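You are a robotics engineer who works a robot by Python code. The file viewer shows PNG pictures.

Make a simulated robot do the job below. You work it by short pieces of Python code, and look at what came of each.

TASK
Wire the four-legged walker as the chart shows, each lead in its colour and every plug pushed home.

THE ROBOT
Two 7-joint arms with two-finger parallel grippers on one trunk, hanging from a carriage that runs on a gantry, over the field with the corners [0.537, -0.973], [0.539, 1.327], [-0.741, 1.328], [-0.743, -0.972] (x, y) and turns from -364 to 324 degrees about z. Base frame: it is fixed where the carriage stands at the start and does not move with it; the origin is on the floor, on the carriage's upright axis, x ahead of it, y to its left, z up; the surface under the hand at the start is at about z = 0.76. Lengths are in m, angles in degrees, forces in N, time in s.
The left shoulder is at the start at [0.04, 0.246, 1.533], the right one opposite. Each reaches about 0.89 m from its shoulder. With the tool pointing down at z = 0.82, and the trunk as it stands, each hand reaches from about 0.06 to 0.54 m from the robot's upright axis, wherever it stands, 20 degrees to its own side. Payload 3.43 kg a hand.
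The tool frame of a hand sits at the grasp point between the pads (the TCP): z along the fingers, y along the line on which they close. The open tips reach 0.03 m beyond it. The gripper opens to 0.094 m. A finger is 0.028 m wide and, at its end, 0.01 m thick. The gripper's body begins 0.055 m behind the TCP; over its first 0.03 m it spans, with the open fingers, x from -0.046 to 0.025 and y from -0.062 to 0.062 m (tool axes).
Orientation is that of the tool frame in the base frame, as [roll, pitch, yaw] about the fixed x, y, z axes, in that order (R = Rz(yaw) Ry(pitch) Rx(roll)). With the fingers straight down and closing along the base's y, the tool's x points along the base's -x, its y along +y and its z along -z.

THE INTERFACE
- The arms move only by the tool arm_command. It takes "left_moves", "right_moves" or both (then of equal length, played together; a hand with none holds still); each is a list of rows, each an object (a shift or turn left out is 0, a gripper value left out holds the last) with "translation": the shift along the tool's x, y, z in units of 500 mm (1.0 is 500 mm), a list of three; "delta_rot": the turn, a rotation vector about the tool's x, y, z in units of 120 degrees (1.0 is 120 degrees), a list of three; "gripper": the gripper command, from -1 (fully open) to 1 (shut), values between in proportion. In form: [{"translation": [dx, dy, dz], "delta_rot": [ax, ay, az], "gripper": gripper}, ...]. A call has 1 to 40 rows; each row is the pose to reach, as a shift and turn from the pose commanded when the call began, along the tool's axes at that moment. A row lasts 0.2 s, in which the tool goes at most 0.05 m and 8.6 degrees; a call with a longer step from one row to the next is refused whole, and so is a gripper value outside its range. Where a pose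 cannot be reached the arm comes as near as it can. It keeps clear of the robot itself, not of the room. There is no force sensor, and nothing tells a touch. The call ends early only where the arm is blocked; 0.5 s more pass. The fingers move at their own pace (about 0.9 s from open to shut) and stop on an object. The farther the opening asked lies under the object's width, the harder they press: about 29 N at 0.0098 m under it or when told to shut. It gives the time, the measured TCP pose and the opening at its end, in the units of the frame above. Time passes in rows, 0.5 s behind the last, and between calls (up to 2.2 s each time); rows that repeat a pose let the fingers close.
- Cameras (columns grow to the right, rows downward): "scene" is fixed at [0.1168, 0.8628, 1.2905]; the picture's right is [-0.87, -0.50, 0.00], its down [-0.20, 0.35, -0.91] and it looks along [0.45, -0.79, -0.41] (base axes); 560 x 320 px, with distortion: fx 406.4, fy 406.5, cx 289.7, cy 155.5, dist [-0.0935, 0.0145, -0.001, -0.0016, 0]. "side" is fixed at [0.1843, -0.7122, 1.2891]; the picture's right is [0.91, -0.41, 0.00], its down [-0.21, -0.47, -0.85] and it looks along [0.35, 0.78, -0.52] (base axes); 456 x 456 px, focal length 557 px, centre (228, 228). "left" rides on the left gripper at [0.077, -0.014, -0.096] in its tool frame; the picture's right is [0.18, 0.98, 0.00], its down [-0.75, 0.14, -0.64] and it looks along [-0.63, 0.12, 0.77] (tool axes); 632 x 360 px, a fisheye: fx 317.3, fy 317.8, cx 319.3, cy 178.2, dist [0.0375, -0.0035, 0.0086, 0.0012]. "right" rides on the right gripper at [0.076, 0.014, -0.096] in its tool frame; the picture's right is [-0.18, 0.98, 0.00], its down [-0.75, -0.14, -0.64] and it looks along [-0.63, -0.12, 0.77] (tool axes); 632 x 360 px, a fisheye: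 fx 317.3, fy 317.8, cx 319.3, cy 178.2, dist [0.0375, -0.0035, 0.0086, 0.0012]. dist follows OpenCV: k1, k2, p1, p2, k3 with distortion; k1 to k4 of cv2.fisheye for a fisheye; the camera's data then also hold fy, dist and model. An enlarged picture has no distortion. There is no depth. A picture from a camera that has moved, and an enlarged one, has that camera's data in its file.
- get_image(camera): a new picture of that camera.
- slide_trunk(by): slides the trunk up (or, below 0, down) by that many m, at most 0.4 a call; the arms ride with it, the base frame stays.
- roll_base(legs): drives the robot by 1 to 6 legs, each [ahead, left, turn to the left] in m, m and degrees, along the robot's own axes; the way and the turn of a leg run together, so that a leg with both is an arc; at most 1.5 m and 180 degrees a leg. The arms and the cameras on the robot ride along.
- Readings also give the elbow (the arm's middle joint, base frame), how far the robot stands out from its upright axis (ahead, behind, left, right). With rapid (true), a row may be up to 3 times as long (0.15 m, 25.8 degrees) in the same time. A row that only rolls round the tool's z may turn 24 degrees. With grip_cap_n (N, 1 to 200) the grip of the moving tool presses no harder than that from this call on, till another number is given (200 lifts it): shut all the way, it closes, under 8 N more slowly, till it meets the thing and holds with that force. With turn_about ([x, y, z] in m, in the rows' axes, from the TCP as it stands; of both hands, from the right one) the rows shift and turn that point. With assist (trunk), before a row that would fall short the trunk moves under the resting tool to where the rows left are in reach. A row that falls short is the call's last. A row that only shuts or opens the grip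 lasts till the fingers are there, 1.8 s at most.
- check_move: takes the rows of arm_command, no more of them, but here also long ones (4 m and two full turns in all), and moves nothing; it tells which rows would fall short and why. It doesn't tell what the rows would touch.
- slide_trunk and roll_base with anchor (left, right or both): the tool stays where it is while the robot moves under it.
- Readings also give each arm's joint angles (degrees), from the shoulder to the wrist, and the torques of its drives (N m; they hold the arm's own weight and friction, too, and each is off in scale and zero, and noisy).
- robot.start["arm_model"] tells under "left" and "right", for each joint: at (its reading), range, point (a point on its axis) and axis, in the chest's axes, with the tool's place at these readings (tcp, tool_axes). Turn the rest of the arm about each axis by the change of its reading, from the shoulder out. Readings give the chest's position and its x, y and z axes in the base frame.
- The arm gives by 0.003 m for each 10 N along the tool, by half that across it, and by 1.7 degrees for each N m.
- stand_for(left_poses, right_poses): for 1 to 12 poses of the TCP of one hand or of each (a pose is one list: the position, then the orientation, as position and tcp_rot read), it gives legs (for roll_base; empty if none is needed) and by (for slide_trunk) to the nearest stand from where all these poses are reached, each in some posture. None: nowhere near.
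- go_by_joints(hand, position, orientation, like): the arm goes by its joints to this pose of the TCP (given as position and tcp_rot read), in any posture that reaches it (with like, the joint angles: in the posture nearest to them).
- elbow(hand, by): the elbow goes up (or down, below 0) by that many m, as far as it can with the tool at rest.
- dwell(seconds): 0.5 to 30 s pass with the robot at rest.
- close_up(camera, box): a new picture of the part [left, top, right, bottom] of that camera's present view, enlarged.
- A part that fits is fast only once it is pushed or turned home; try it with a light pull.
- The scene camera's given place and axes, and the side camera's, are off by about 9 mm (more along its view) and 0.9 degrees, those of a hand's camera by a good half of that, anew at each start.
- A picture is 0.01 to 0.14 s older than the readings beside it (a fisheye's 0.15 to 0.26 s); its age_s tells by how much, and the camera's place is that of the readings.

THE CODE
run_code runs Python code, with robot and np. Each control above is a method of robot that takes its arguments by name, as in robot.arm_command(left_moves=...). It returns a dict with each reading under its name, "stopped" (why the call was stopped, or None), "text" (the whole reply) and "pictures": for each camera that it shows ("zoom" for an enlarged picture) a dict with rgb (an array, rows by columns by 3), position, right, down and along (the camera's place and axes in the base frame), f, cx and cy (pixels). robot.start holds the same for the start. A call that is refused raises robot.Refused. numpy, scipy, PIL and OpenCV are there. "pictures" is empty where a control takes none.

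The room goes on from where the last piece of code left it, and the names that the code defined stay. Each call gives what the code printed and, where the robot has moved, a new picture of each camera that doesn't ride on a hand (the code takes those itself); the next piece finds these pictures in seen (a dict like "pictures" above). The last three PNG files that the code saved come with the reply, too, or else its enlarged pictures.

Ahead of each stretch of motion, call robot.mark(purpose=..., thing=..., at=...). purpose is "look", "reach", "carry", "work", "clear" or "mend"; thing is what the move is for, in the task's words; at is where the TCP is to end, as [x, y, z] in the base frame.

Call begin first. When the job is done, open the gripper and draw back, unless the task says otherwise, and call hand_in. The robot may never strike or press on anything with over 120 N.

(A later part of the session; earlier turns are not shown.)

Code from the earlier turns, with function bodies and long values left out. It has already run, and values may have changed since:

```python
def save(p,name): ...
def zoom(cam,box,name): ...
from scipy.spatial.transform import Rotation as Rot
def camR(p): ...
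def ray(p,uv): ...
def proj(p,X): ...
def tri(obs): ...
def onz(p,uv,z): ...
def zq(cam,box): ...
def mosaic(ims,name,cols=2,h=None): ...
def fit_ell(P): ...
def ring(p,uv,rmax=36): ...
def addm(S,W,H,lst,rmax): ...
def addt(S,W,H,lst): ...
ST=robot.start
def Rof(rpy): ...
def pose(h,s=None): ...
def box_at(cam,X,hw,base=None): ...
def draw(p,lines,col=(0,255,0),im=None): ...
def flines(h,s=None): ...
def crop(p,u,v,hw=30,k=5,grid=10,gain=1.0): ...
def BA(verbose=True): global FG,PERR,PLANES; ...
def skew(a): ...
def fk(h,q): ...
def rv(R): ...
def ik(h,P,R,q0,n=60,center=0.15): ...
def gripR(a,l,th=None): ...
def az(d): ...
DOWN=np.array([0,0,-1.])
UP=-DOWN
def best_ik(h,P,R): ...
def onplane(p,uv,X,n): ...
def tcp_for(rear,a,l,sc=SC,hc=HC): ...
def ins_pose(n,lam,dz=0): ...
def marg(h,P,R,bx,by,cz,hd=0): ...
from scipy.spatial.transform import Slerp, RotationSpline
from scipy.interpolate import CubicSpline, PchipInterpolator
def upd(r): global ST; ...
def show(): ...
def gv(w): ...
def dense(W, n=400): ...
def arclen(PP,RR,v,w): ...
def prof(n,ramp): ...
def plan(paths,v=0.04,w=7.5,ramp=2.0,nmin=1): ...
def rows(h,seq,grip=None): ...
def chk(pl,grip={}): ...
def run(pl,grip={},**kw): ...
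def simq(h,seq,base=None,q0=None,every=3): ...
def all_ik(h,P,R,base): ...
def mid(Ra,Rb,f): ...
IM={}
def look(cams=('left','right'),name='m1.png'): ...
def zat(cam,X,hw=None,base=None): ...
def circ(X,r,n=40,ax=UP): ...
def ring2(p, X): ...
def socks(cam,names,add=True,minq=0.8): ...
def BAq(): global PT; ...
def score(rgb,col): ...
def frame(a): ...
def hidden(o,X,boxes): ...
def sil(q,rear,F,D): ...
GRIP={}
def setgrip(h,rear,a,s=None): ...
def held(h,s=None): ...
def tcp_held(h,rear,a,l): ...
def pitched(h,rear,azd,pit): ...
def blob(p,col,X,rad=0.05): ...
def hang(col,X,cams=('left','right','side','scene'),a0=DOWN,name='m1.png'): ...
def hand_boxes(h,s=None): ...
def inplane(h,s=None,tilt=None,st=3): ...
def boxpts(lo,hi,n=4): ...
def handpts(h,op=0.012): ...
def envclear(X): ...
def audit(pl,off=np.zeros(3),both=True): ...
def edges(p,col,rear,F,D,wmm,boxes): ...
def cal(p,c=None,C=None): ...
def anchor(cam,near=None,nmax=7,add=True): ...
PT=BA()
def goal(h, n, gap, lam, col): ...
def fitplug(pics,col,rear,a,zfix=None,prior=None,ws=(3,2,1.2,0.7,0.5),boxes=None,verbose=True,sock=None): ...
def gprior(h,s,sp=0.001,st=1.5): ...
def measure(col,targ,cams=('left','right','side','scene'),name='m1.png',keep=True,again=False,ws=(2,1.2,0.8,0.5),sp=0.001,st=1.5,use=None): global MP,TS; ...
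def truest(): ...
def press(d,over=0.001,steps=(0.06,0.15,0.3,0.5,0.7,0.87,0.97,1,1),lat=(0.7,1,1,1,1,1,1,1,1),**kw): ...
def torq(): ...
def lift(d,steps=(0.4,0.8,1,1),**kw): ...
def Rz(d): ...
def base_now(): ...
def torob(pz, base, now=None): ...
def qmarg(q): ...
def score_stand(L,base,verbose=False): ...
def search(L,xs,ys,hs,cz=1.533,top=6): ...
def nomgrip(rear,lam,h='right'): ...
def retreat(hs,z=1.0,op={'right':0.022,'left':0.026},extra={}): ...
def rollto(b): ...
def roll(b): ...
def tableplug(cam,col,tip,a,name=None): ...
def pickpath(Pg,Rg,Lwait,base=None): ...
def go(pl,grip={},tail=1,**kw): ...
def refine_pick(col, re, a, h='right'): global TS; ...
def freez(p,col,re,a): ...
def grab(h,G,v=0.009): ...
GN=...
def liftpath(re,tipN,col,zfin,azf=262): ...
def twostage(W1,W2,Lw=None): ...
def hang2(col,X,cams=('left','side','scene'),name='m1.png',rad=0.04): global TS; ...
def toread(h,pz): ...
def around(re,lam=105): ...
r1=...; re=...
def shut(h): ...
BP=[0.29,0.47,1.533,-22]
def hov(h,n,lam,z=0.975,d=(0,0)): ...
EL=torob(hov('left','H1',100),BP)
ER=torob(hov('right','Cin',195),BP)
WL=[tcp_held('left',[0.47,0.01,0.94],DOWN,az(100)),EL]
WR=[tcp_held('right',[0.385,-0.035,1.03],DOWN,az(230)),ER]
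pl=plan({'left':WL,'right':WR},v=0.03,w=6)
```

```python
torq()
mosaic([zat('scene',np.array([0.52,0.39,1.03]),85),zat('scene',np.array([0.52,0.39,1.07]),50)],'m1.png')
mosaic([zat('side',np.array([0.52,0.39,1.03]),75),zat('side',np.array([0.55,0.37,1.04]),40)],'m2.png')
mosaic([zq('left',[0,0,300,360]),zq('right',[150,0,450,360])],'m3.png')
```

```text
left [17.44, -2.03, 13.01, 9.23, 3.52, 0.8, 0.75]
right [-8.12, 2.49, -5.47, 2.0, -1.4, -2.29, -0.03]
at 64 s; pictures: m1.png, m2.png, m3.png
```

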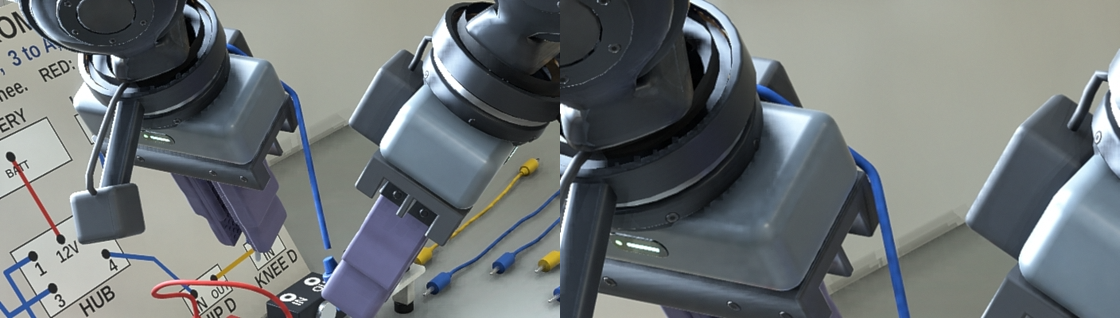

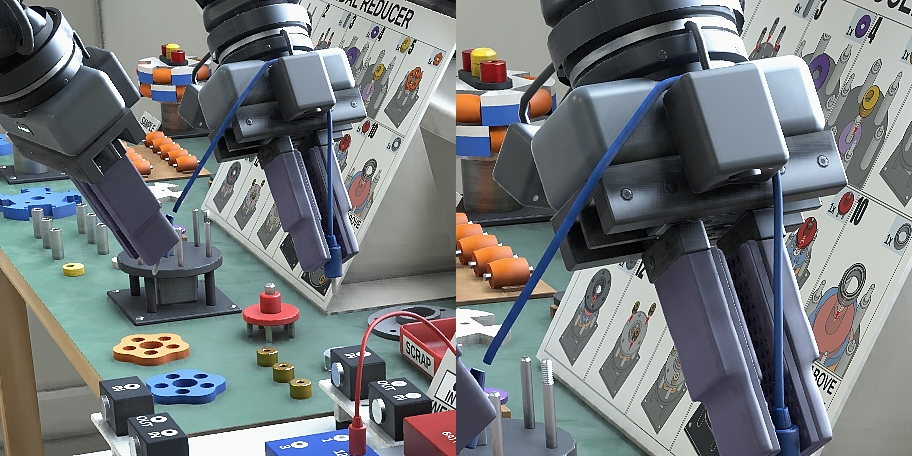

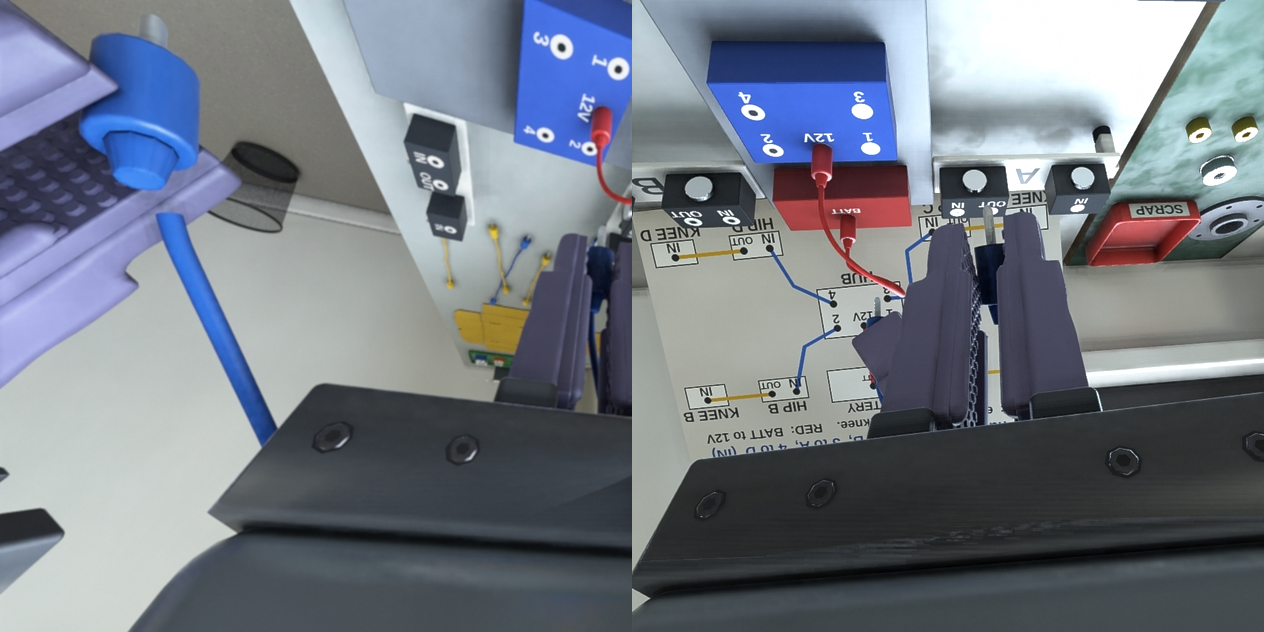

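```python
CMDL=hov('left','H1',100); GRIP['right']=GN['right']; GRIP['left']=(np.array([-0.0076,0,0.021]),np.array([0.52,0,0.854]))
L0=np.array([0.5805,0.3516,0.975])
def relR(v,lam,L=L0): return tcp_held('right',L+np.array(v),DOWN,az(lam))
# rows count from the commanded pose, which lies 5 mm from the pulled one
Pm,Rm=pose('right'); Pc,Rc=hov('right','Cin',195); 
ST['right_position']=(Pm-np.array([5.3,-1.6,5.6])/1000).tolist(); ST['right_tcp_rot']=Rot.from_matrix(Rc).as_euler('xyz',degrees=True).tolist()
Pm,Rm=pose('left'); ST['left_position']=(Pm-np.array([-3.7,2.4,-4.6])/1000).tolist(); ST['left_tcp_rot']=Rot.from_matrix(CMDL[1]).as_euler('xyz',degrees=True).tolist()
L1=L0+[-0.005,0.03,-0.005]; L2=L0+[-0.02,0.08,-0.03]
WL=[tcp_held('left',L1,DOWN,az(100)),tcp_held('left',L2,DOWN,az(100))]
WR=[relR([-0.10,0.025,0.065],202,L1),relR([-0.075,-0.035,0.125],232,L2)]
pl=plan({'left':WL,'right':WR},v=0.018,w=5); audit(pl); r=chk(pl)
d=[]
for (Pl,Rl),(Pr,Rr) in zip(pl['left'],pl['right']): d.append(np.linalg.norm(Pl+Rl@[-0.03,0,-0.12]-(Pr+Rr@GRIP['right'][0])))
print(np.array(d))
```

```text
env mm {'lf': 100, 'lb': 157, 'lw': 173, 'lc': 143, 'rf': 125, 'rb': 199, 'rw': 223, 'rc': 215} hands 14 span (118, 149)
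12 rows: every row is in reach
[0.1629 0.1515 0.1369 0.1234 0.1121 0.1054 0.1018 0.1008 0.1021 0.1053 0.1089 0.1103]
at 64 s; pictures: scene, side
```

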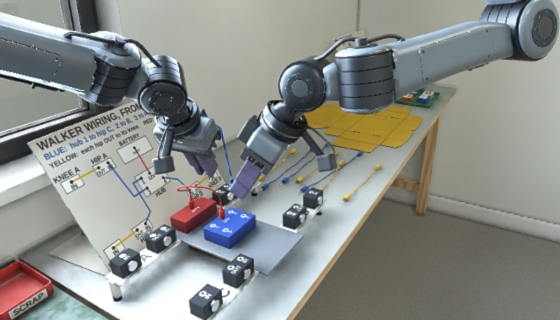

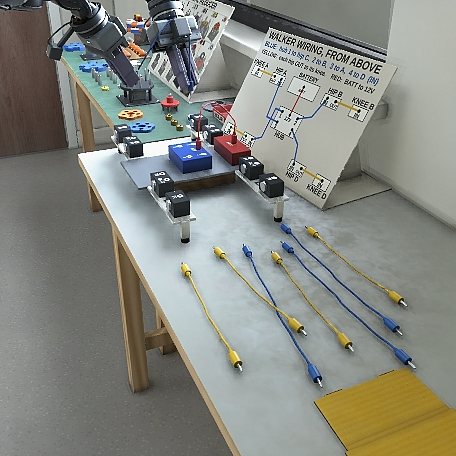

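```python
robot.mark(purpose='mend',thing='free the blue lead from the left gripper',at=WR[-1][0].tolist())
ok=go(pl); torq(); show()
look(('left','right','side','scene'),None)
X=held('left')[0]+[-0.02,0,0.12]
mosaic([zat('scene',X,70),zat('side',X-[0,0,0.04],70)],'m1.png'); mosaic([IM['left'],IM['right']],'m2.png')
```

```text
left miss mm [-0.4  2.7 -2.7] deg [ 1.32 -1.7  -0.77] open 0.0111
right miss mm [ 2.4 -2.4  5.7] deg [-0.01 -1.31 -0.91] open 0.011
left [8.24, 4.33, 4.8, 6.77, 0.62, 0.33, -0.04]
right [2.15, -0.67, -0.25, 8.36, 0.57, 0.38, 0.06]
left [0.5571 0.4514 0.9563] [177.8, 30.3, 98.1] open 0.0111 q [32.4, 46.0, -103.5, 110.6, 0.2, -38.8, 44.9]
right [0.4748 0.3774 1.0897] [-178.8, 30.8, -128.3] open 0.011 q [-18.9, 22.1, -31.4, 130.5, -60.0, -62.1, 28.1]
t 67.7 base [0.287, 0.4697, -22.0] chest [0.2906, 0.4679, 1.5336]
at 68 s; pictures: scene, side, m1.png, m2.png
```

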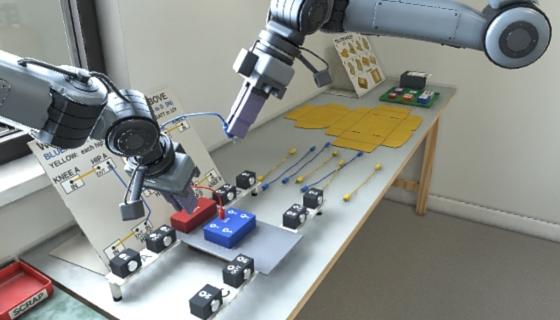

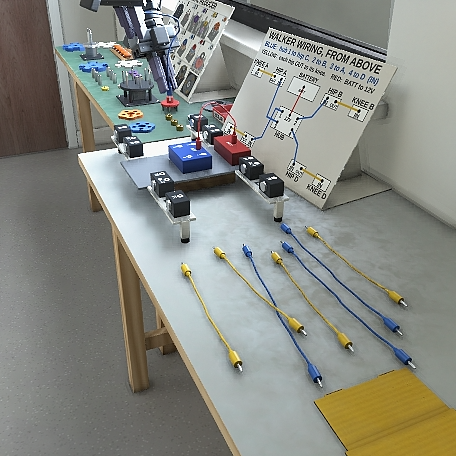

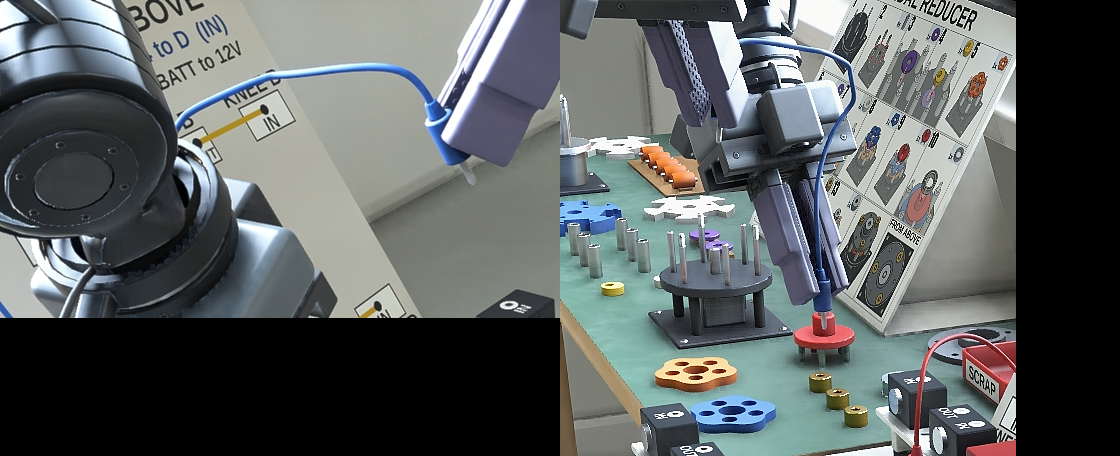

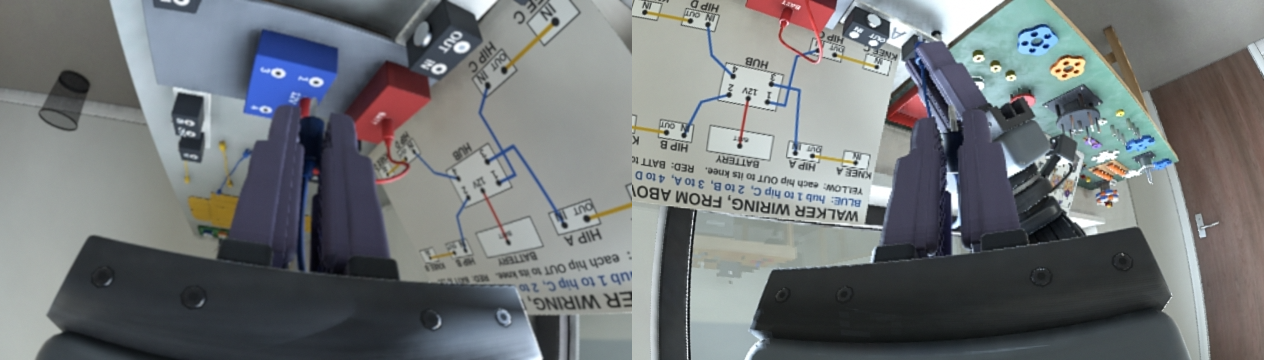

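```python
L2=held('left')[0]; print(L2,held('right')[0])
L3=L2+[-0.02,0.025,0]
WL=[tcp_held('left',L3,DOWN,az(100))]
WR=[relR([-0.035,-0.085,0.145],250,(L2+L3)/2),relR([0.02,-0.10,0.14],265,L3)]
pl=plan({'left':WL,'right':WR},v=0.018,w=5); audit(pl)
ok=go(pl); torq(); show()
look(('left','right','side','scene'),None)
X=held('left')[0]+[0,-0.03,0.1]
mosaic([zat('scene',X,80),zat('side',X-[0,0,0.03],70)],'m1.png'); mosaic([IM['left'],IM['right']],'m2.png')
```

```text
[0.5603 0.4345 0.942 ] [0.4885 0.3939 1.076 ]
env mm {'lf': 96, 'lb': 153, 'lw': 169, 'lc': 143, 'rf': 200, 'rb': 269, 'rw': 290, 'rc': 273} hands 46 span (158, 173)
left miss mm [-2.  -1.1  2.1] deg [-0.17 -0.03  0.1 ] open 0.0111
right miss mm [1.6 0.6 1. ] deg [ 0.  -0.  -0.1] open 0.011
left [7.14, 4.27, 4.47, 6.95, 0.52, 0.39, -0.04]
right [12.52, 0.0, 6.72, 5.96, 0.68, 0.46, 0.05]
left [0.5353 0.4756 0.9581] [-180.0, 31.5, 100.1] open 0.0111 q [30.0, 49.6, -105.5, 113.1, 5.5, -36.4, 42.1]
right [0.5601 0.3389 1.0971] [180.0, 30.0, -95.1] open 0.011 q [28.5, 29.6, -54.5, 111.6, -80.6, -26.6, 38.7]
t 70.0 base [0.287, 0.4697, -22.0] chest [0.2907, 0.4679, 1.533]
at 70 s; pictures: scene, side, m1.png, m2.png
```

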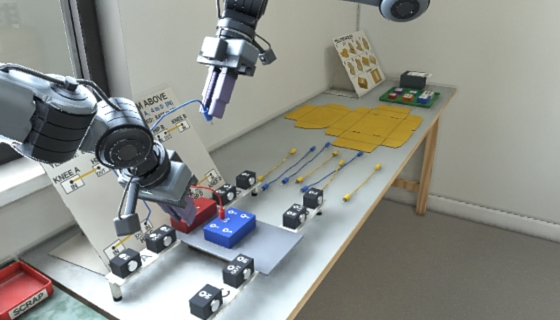

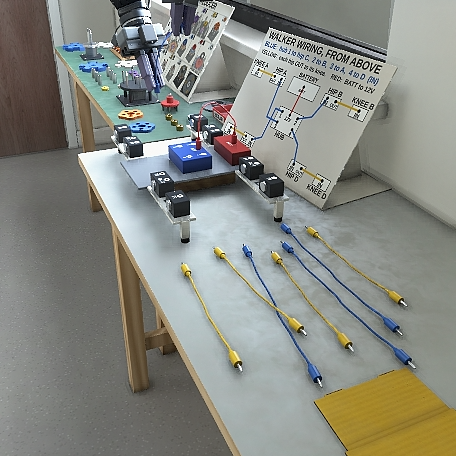

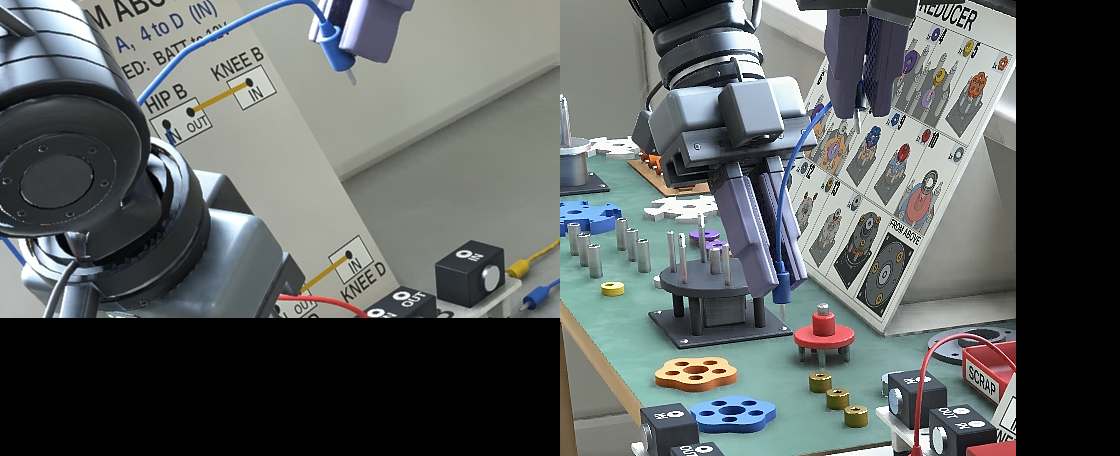

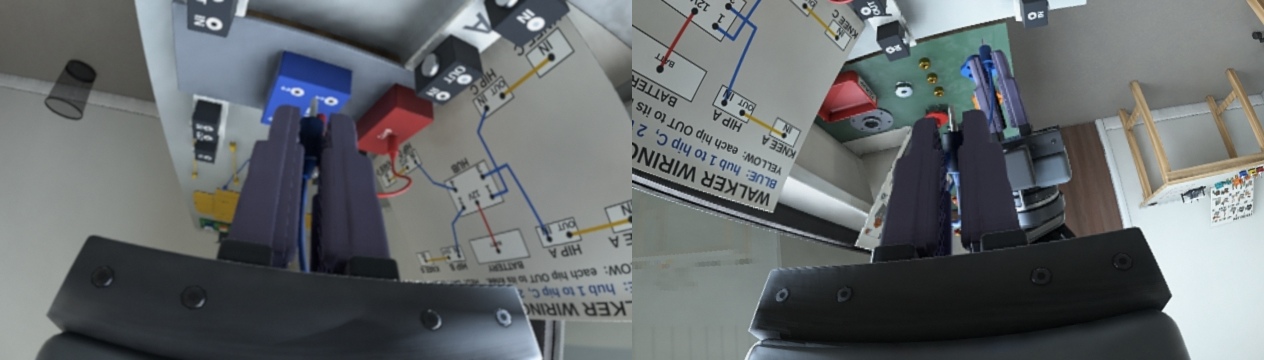

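```python
L3=held('left')[0]
def both(Lp,v,lamL,lamR): return tcp_held('left',np.array(Lp),DOWN,az(lamL)),relR(v,lamR,np.array(Lp))
S=[both([0.55,0.49,0.975],[0.02,-0.165,0.07],100,265),both([0.56,0.51,1.02],[0.015,-0.185,-0.02],100,265),both([0.57,0.51,1.085],[0.008,-0.135,-0.14],102,265),both([0.575,0.50,1.125],[0.006,-0.032,-0.215],105,268)]
pl=plan({'left':[s[0] for s in S],'right':[s[1] for s in S]},v=0.022,w=5); audit(pl); r=chk(pl); simq('left',pl['left'],every=5);simq('right',pl['right'],every=5)
print([np.round((a[0]+a[1]@GRIP['left'][0])-(b[0]+b[1]@GRIP['right'][0]),3).tolist() for a,b in zip(pl['left'],pl['right'])])
```

```text
env mm {'lf': 99, 'lb': 158, 'lw': 174, 'lc': 152, 'rf': 69, 'rb': 109, 'rw': 116, 'rc': 80} hands 88 span (172, 217)
15 rows: every row is in reach
0 [ 25.  51. -99. 114.   3. -36.  40.] 30 0.0
5 [ 16.  64. -84. 125.  -5. -35.  38.] 19 0.0
10 [ 17.  71. -76. 138. -17. -40.  50.] 6 0.0
14 [ 21.  71. -72. 144. -28. -45.  65.] 0 0.0067
0 [ 46.  36. -77. 113. -64. -18.  43.] 20 0.0
5 [ 53.  36. -97.  99. -45.  -9.  34.] 39 0.0
10 [ 44.  22. -96.  85. -41. -14.  28.] 43 0.0
14 [ 40.  13. -94.  77. -42. -17.  25.] 36 0.0
[[-0.023, 0.106, -0.134], [-0.023, 0.128, -0.118], [-0.022, 0.153, -0.092], [-0.021, 0.166, -0.06], [-0.02, 0.174, -0.026], [-0.019, 0.18, 0.009], [-0.017, 0.173, 0.042], [-0.015, 0.158, 0.072], [-0.013, 0.14, 0.1], [-0.011, 0.122, 0.127], [-0.01, 0.103, 0.152], [-0.008, 0.082, 0.175], [-0.007, 0.058, 0.197], [-0.006, 0.039, 0.211], [-0.006, 0.032, 0.215]]
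at 70 s; pictures: scene, side
```

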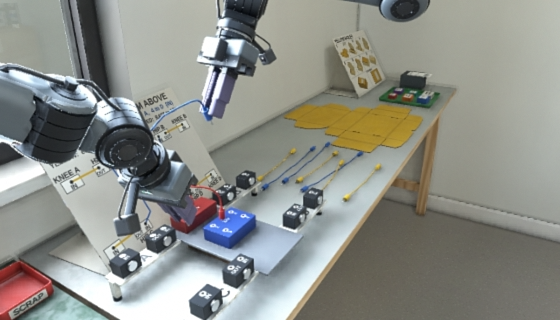

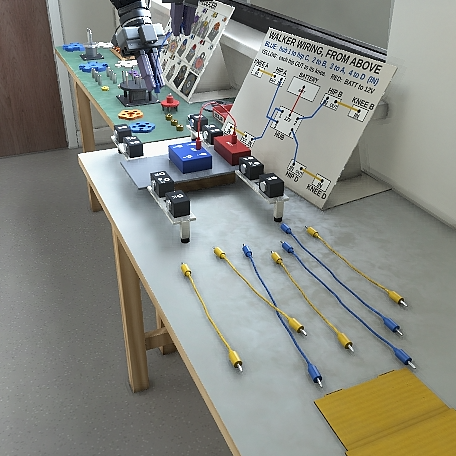

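```python
S=[both([0.55,0.49,0.975],[0.02,-0.165,0.07],100,265),both([0.56,0.51,1.015],[0.015,-0.185,-0.02],100,262),both([0.575,0.52,1.075],[0.008,-0.135,-0.14],102,256),both([0.58,0.52,1.11],[0.006,-0.032,-0.215],105,250)]
pl=plan({'left':[s[0] for s in S],'right':[s[1] for s in S]},v=0.022,w=5); audit(pl)
robot.mark(purpose='mend',thing='regrip the tipped blue plug',at=S[-1][1][0].tolist())
ok=go(pl); torq(); show()
look(('left','right','side','scene'),None)
X=held('right')[0]
mosaic([zat('scene',X+[0,0,0.11],130),zat('side',X+[0,0,0.05],70)],'m1.png'); mosaic([IM['left'],IM['right']],'m2.png')
```

```text
env mm {'lf': 99, 'lb': 158, 'lw': 173, 'lc': 151, 'rf': 58, 'rb': 102, 'rw': 105, 'rc': 74} hands 84 span (169, 217)
left miss mm [-1.4  0.2 -2.9] deg [ 0.05 -0.07 -0.35] open 0.0111
right miss mm [-0.5 -0.6 -1.3] deg [ 0.19 -0.07  0.2 ] open 0.011
left [6.32, 6.77, 5.78, 6.77, 0.94, 0.48, -0.04]
right [10.76, -5.85, 3.5, 7.31, 0.29, 0.53, -0.04]
left [0.5741 0.537  1.1211] [179.9, 31.3, 104.6] open 0.0111 q [40.7, 75.5, -97.9, 142.6, -14.3, -40.6, 57.9]
right [0.5782 0.4674 0.9077] [180.0, 30.2, -109.8] open 0.011 q [18.0, 11.8, -70.4, 77.4, -36.6, -34.3, 13.8]
t 73.8 base [0.287, 0.4697, -22.0] chest [0.2907, 0.4679, 1.533]
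at 74 s; pictures: scene, side, m1.png, m2.png
```

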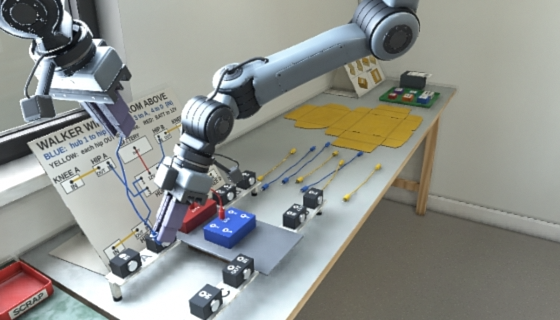

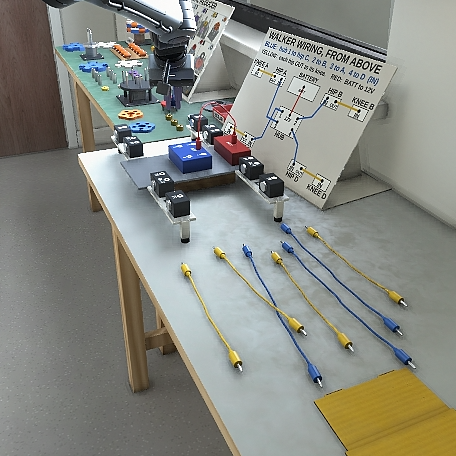

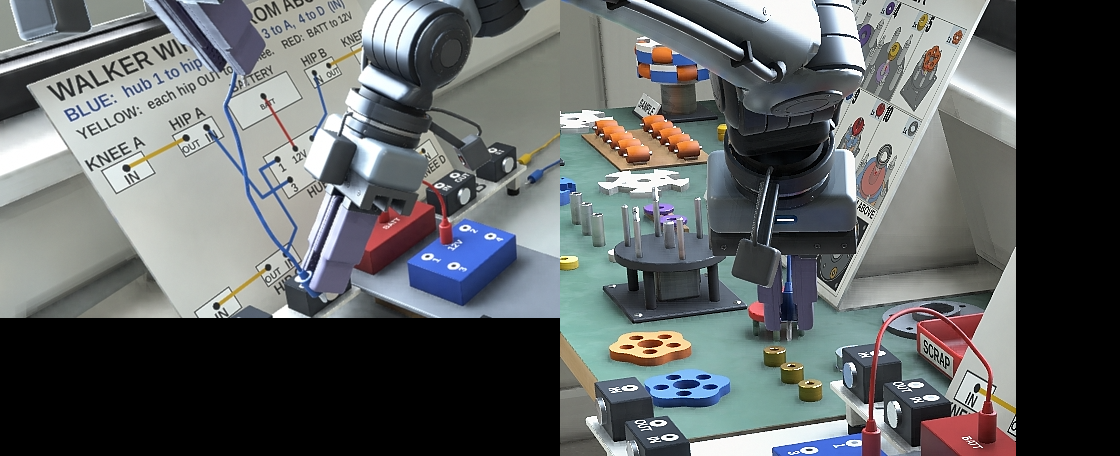

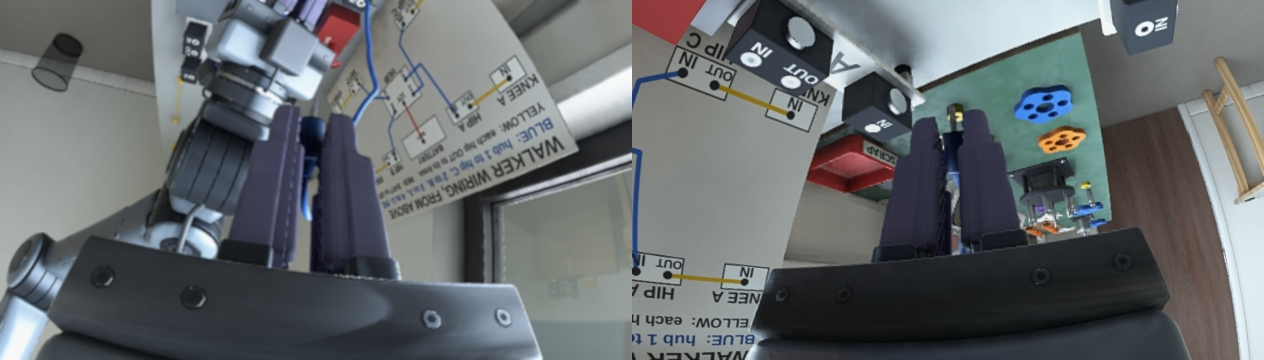

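```python
ok=go({'right':[pose('right')]},{'right':[gv(0.03)]},tail=0)
r=robot.dwell(seconds=2); upd(r)
def hang2(col,X,cams=('left','side','scene'),name='m1.png',rad=0.04):
    global TS
    look(cams,None); anchor(cams[0],X,nmax=4,add=False); TS=truest()
    bx=hand_boxes('left',TS)+hand_boxes('right',TS)
    ps=[p for p in (zat(c,X) for c in cams) if p is not None]
    ob=[(cal(p),blob(p,col,X,rad)) for p in ps if not hidden(p['position'],X[None],bx)[0] or p['cam']==cams[0]]; ob=[o for o in ob if o[1] is not None]
    if len(ob)>=2:
        X2,res=tri(ob)
        if res.max()>0.004 and len(ob)>2: X2,res=tri(ob[:2])
        print('blob',X2,(res*1000).round(1))
        if res.max()<0.006 and np.linalg.norm(X2-X)<rad: X=X2
    re,a,ims,_=fitplug(ps,col,X+[0,0,0.009],DOWN,ws=(4,3,2,1.2,0.8),boxes=bx,prior=lambda re,a:a[:2]/0.03)
    r1,a1,ims1,_=fitplug(ps[:1],col,re,a,ws=(2,1,0.6),boxes=bx,prior=lambda re,a:a[:2]/0.02)
    mosaic(ims+ims1,name,cols=4); return re,a,r1,a1
re,a,r1,a1=hang2('b',X+[0,0,-0.02],cams=('right','scene','side'))
mosaic([IM['right'],zat('scene',X+[0,0,0.02],60)],'m2.png')
```

```text
right miss mm [-0.1  0.4  0.1] deg [-0.37 -0.14  0.15] open 0.0302
right ['AK', 'Aout', 'Ain', 'CK'] rot [-0.06  0.05 -0.02] shift [-1.1   0.04  0.59] res px 0.7
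blob [0.5947 0.495  0.8811] [0.6 0.5 1. ]
fit b rear [0.593  0.4938 0.8922] a [ 0.195   0.1278 -0.9724] n [65, 66, 53] medres 0.66 sd [0.03 0.05 0.05] [0.3 0.4]
fit b rear [0.5933 0.4942 0.8935] a [ 0.1045 -0.0294 -0.9941] n [58] medres 1.05 sd [0.34 0.62 0.39] [0.6 0.9]
at 77 s; pictures: scene, side, m1.png, m2.png
```

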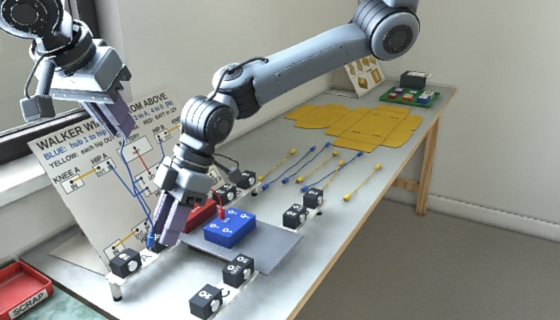

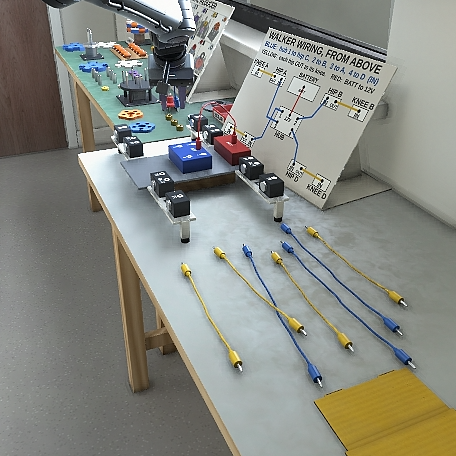

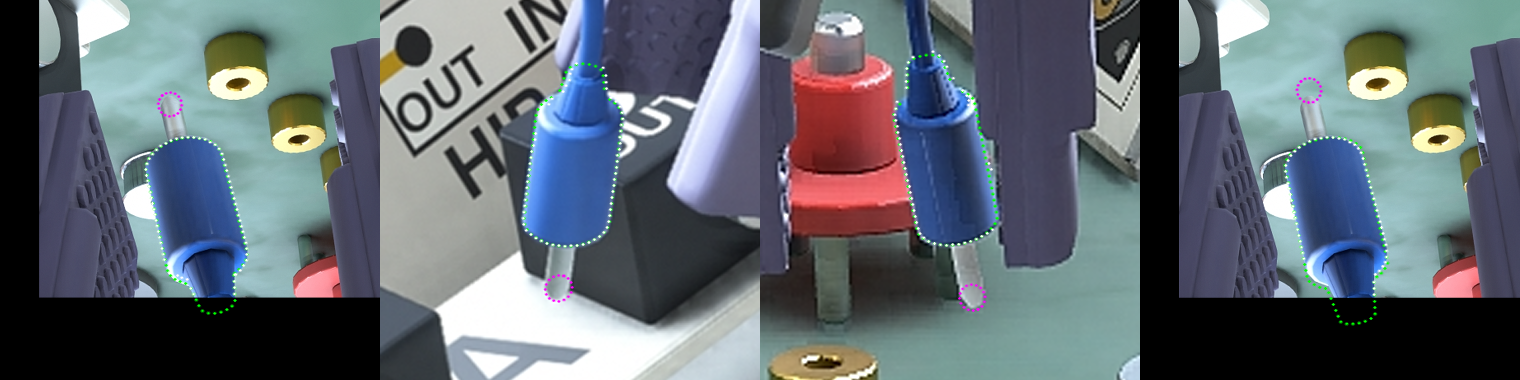

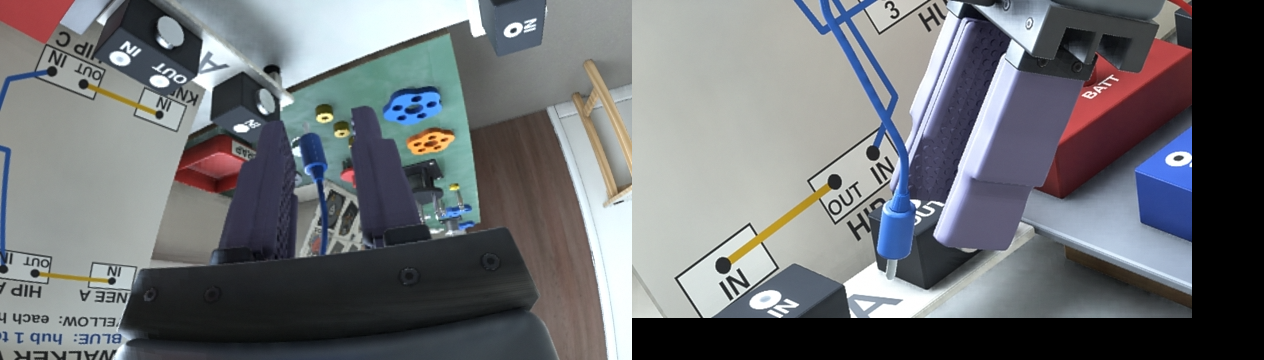

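```python
G=toread('right',tcp_for(re,a,az(250),0.005,-0.009))
pl=plan({'right':[G]},v=0.008,w=4,ramp=1.5); audit(pl,both=False)
ok=go(pl)
P,R=pose('right'); look(('right','scene','side'),None); anchor('right',re,nmax=4,add=False); TS=truest()
ps=[zat(c,re+a*0.012) for c in('right','scene','side')]
re,a,ims,_=fitplug(ps,'b',re,a,ws=(3,2,1,0.6),boxes=hand_boxes('right',TS)); setgrip('right',re,a,TS); mosaic(ims,'m1.png',cols=3)
g=GRIP['right'][0]
if abs(g[0]+0.0085)<0.002 and abs(g[2]-0.021)<0.002 and abs(g[1])<0.005: shut('right')
```

```text
env mm {'lf': 257, 'lb': 263, 'lw': 284, 'lc': 322, 'rf': 47, 'rb': 85, 'rw': 93, 'rc': 50} hands 84 span 
right miss mm [-0.8  1.1 -0.2] deg [ 0.39  0.   -0.19] open 0.0302
right ['AK', 'Aout', 'Ain', 'CK'] rot [ 0.04 -0.01  0.01] shift [-0.53 -0.73  0.59] res px 0.6
fit b rear [0.5929 0.4938 0.8922] a [ 0.2044  0.1375 -0.9692] n [63, 37, 70] medres 0.71 sd [0.04 0.06 0.05] [0.3 0.5]
right grip [-7.94 -0.4  20.73] tilt 29.7 -0.3
right miss mm [-0.1  0.   0. ] deg [ 0.  -0.  -0.1] open 0.0108
at 79 s; pictures: scene, side, m1.png
```

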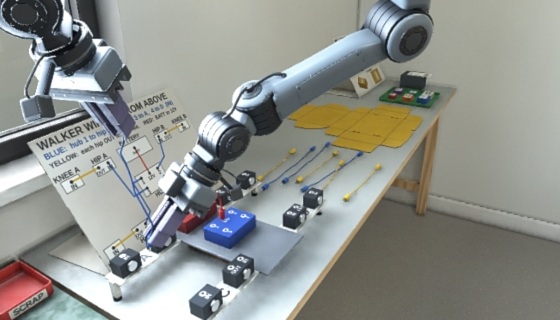

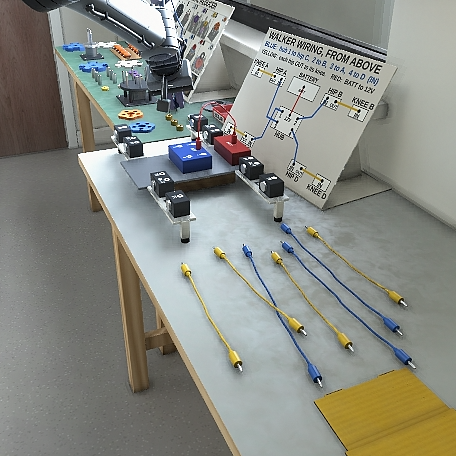

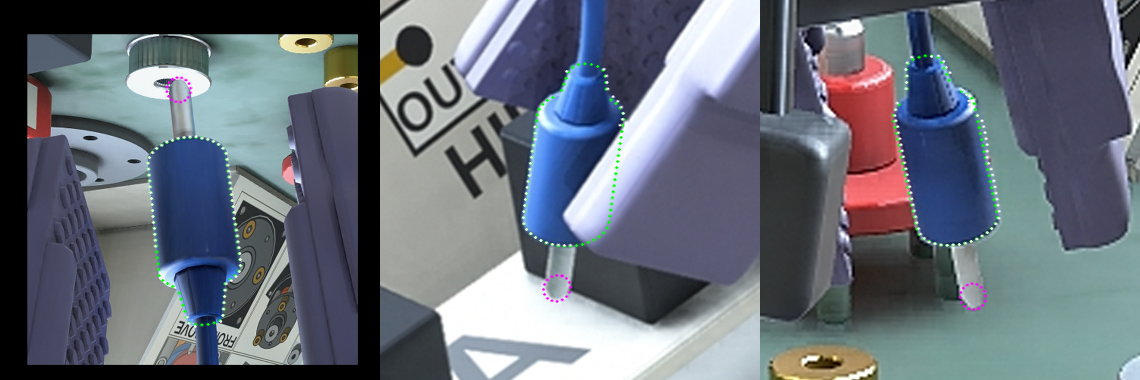

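```python
GRIP['right']=(np.array([-0.0079,0,0.0207]),np.array([0.496,0,0.868]))
def two(Lp,Rp,lamL,lamR): return tcp_held('left',np.array(Lp),DOWN,az(lamL)),tcp_held('right',np.array(Rp),DOWN,az(lamR))
def spans(pl): print([np.round((b[0]+b[1]@GRIP['right'][0])-(a[0]+a[1]@GRIP['left'][0]),3).tolist() for a,b in list(zip(pl['left'],pl['right']))[::2]])
S=[two([0.58,0.52,1.10],[0.555,0.42,0.925],102,248),two([0.585,0.50,1.045],[0.505,0.35,0.955],92,240),two([0.59,0.44,0.99],[0.445,0.335,0.97],80,218),two([0.59,0.385,0.975],[0.435,0.38,0.965],72,192),two(np.r_[PT['H1'][:2],0.965],np.r_[PT['Cin'][:2],0.955],70,178)]
pl=plan({'left':[s[0] for s in S],'right':[s[1] for s in S]},v=0.022,w=5); audit(pl); spans(pl); r=chk(pl); simq('left',pl['left'],every=6);simq('right',pl['right'],every=6)
```

```text
env mm {'lf': 90, 'lb': 163, 'lw': 174, 'lc': 159, 'rf': 50, 'rb': 88, 'rw': 94, 'rc': 52} hands 60 span (124, 214)
[[0.012, -0.03, -0.212], [-0.005, -0.06, -0.181], [-0.027, -0.088, -0.143], [-0.049, -0.113, -0.107], [-0.075, -0.132, -0.074], [-0.112, -0.128, -0.046], [-0.139, -0.115, -0.026], [-0.149, -0.092, -0.016], [-0.154, -0.052, -0.012], [-0.155, -0.006, -0.01], [-0.131, 0.037, -0.009], [-0.11, 0.058, -0.01]]
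23 rows: every row is in reach
0 [ 37.  75. -94. 142. -15. -40.  57.] 2 0.0
6 [ 27.  67. -82. 129. -22. -31.  46.] 15 0.0
12 [ 27.  54. -79. 116. -30. -27.  40.] 28 0.0
18 [ 34.  41. -82. 104. -38. -23.  37.] 40 0.0
22 [ 36.  35. -85.  99. -38. -23.  37.] 45 0.0
0 [ 16.  15. -74.  78. -22. -22.   4.] 38 0.0
6 [ 22.  32. -76. 100. -39. -34.  30.] 44 0.0
12 [  7.  50. -79. 119.  -6. -42.  27.] 25 0.0
18 [ -9.  35. -83. 115.  44. -50.   7.] 29 0.0
22 [-18.  17. -74. 105.  57. -47.  -3.] 27 0.0
at 79 s; pictures: scene, side
```

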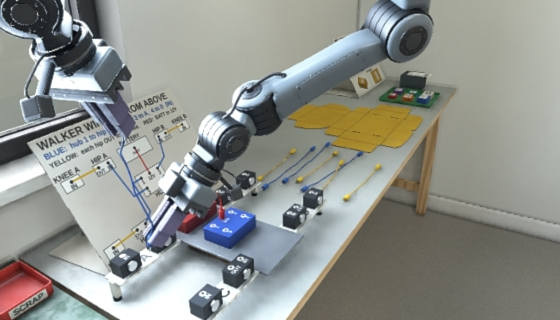

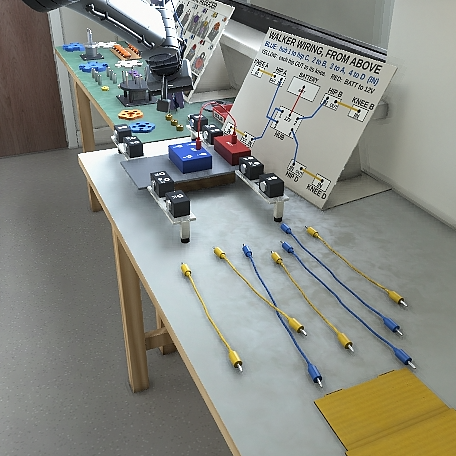

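```python
def plan2(S,v=0.024,w=5.5,ramp=2.0):
    S=[(pose('left'),pose('right'))]+list(S); n=500; out={}
    d=[max(max(np.linalg.norm(a[k][0]-b[k][0])/v,np.degrees(np.linalg.norm(rv(a[k][1].T@b[k][1])))/w) for k in(0,1))+1e-3 for a,b in zip(S,S[1:])]
    t=np.r_[0,np.cumsum(d)]; tt=np.linspace(0,t[-1],n); D={}
    for k,h in enumerate(('left','right')):
        D[h]=(PchipInterpolator(t,np.array([s[k][0] for s in S]))(tt),RotationSpline(t,Rot.from_matrix([s[k][1] for s in S]))(tt))
    s=np.r_[0,np.cumsum(np.maximum(*[np.diff(arclen(*D[h],v,w)) for h in D]))]; m=1
    while prof(m,ramp)[-1]<s[-1]: m+=1
    u=prof(m,ramp); x=np.clip(u/u[-1]*s[-1],0,s[-1])
    for h in D: out[h]=list(zip(np.array([np.interp(x,s,D[h][0][:,i]) for i in range(3)]).T,Slerp(s,D[h][1])(x).as_matrix()))
    return out
def sph(rho,azd,el): return rho*(az(azd)*np.cos(np.radians(el))+UP*np.sin(np.radians(el)))
Ls=[[0.585,0.53,1.105],[0.59,0.525,1.08],[0.595,0.50,1.04],[0.60,0.46,0.99]]
S=[two(l,np.array(l)+sph(r_,z_,e_),a1,a2) for l,(r_,z_,e_),a1,a2 in zip(Ls,[(0.212,255,-65),(0.207,248,-45),(0.2,238,-25),(0.19,222,-5)],(102,98,90,82),(250,247,238,222))]
pl=plan2(S); audit(pl); spans(pl)
robot.mark(purpose='carry',thing='blue lead, hub 1 to hip C',at=hov('left','H1',70)[0].tolist())
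ok=go(pl,tail=0); torq()
look(('left','right','side','scene'),None)
X=(held('right')[0]+held('left')[0])/2
mosaic([zat('scene',X+[0,0,0.03],110),zat('side',X+[0,0,0.0],80)],'m1.png')
```

```text
env mm {'lf': 137, 'lb': 163, 'lw': 217, 'lc': 195, 'rf': 51, 'rb': 88, 'rw': 94, 'rc': 53} hands 106 span (189, 216)
[[0.011, -0.032, -0.214], [-0.013, -0.071, -0.199], [-0.038, -0.111, -0.175], [-0.063, -0.143, -0.135], [-0.095, -0.154, -0.086], [-0.126, -0.139, -0.039], [-0.141, -0.127, -0.017]]
left miss mm [2.9 1.7 1.6] deg [-0.25  0.12  0.35] open 0.0111
right miss mm [ 0.7 -0.3  1.3] deg [0.04 0.22 0.2 ] open 0.0108
left [10.41, 5.36, 6.39, 5.87, 0.78, 0.52, -0.05]
right [4.16, 5.18, 2.76, 8.3, 0.41, 0.65, -0.02]
at 82 s; pictures: scene, side, m1.png
```

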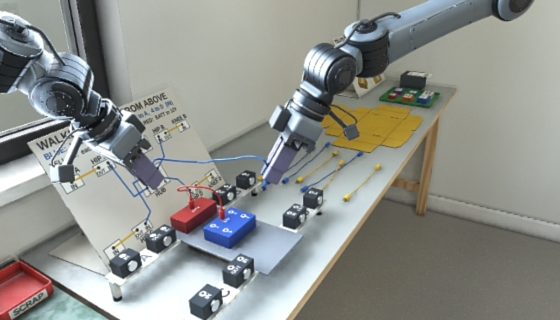

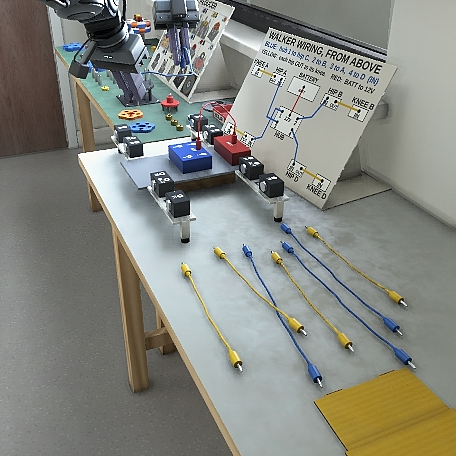

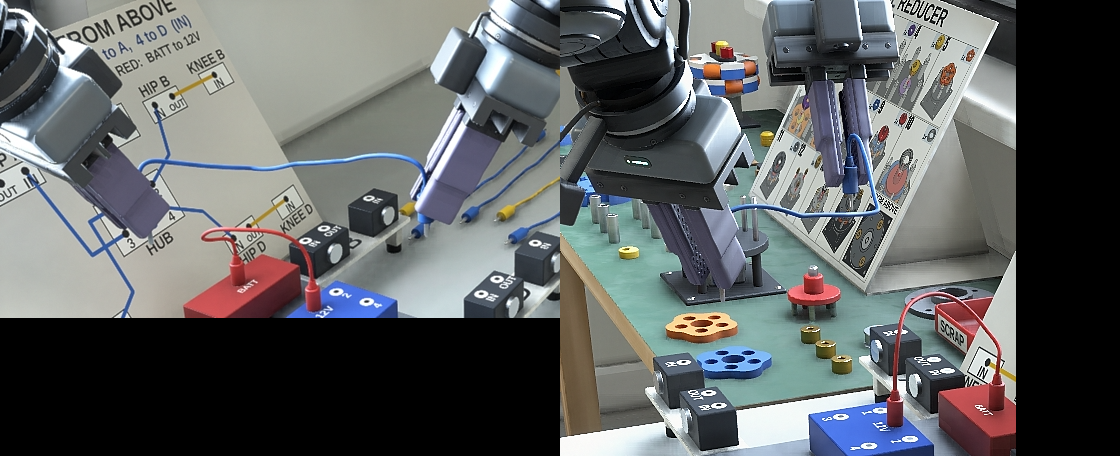

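```python
ZH=0.8353+0.034
def over(n,gap): return np.r_[PT[n][:2],ZH+gap]
S=[two([0.565,0.36,0.985],[0.46,0.265,0.965],98,228),two(over('H4',0.07),over('Din',0.06),110,235),two(over('H4',0.005),over('Din',0.005),112,235)]
pl=plan2(S,v=0.025,ramp=2.5); audit(pl); spans(pl)
robot.mark(purpose='carry',thing='blue lead, hub 4 to hip D',at=S[-1][0][0].tolist())
if go(pl):
    o=measure('b',{'left':'H4','right':'Din'},sp=0.0015,st=2,ws=(3,2,1.2,0.8,0.5)); torq()
    mosaic([IM['left'],IM['right']],'m2.png')
```

```text
env mm {'lf': 16, 'lb': 75, 'lw': 103, 'lc': 69, 'rf': 20, 'rb': 88, 'rw': 104, 'rc': 91} hands 49 span (97, 191)
[[-0.141, -0.127, -0.017], [-0.128, -0.119, -0.017], [-0.112, -0.104, -0.019], [-0.098, -0.085, -0.02], [-0.082, -0.064, -0.014], [-0.078, -0.058, -0.006], [-0.078, -0.058, -0.001]]
left miss mm [-1.1 -1.  -1.5] deg [ 0.15 -0.03 -0.35] open 0.0111
right miss mm [ 0.1 -1.1  0.7] deg [-0.21 -0.06 -0.2 ] open 0.0108
left ['H4', 'H2', 'H3', 'H1', 'Din', 'Dout', 'Bin'] rot [-0.07  0.07  0.05] shift [ 0.84  0.46 -1.11] res px 0.7
right ['Din', 'Dout', 'DK', 'Cin', 'Bin', 'Bout', 'Cout'] rot [-0.09  0.13 -0.02] shift [0.42 0.36 0.44] res px 0.4
fit b rear [0.5477 0.2917 0.8731] a [-0.0015  0.0059 -1.    ] n [16, 0, 20, 14] medres 0.55 sd [0.08 0.12 0.1 ] [0.4 1.2]
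left grip [-7.43  0.03 20.82] tilt 31.5 0.1
   H4 tip off mm [-0.82  0.32  3.79] front gap 17.78 tilt [-0.1  0.3]
fit b rear [0.4705 0.2335 0.8749] a [ 0.0101  0.0135 -0.9999] n [40, 13, 0, 39] medres 0.92 sd [0.03 0.07 0.04] [0.3 0.7]
right grip [-7.91 -0.06 20.49] tilt 28.9 0.2
   Din tip off mm [0.36 0.33 5.64] front gap 19.63 tilt [0.6 0.8]
left [10.26, -2.72, 5.58, 6.54, 0.69, 0.19, 0.0]
right [6.57, 6.85, 4.93, 6.17, 0.19, 0.47, 0.01]
at 86 s; pictures: scene, side, m1.png, m2.png
```

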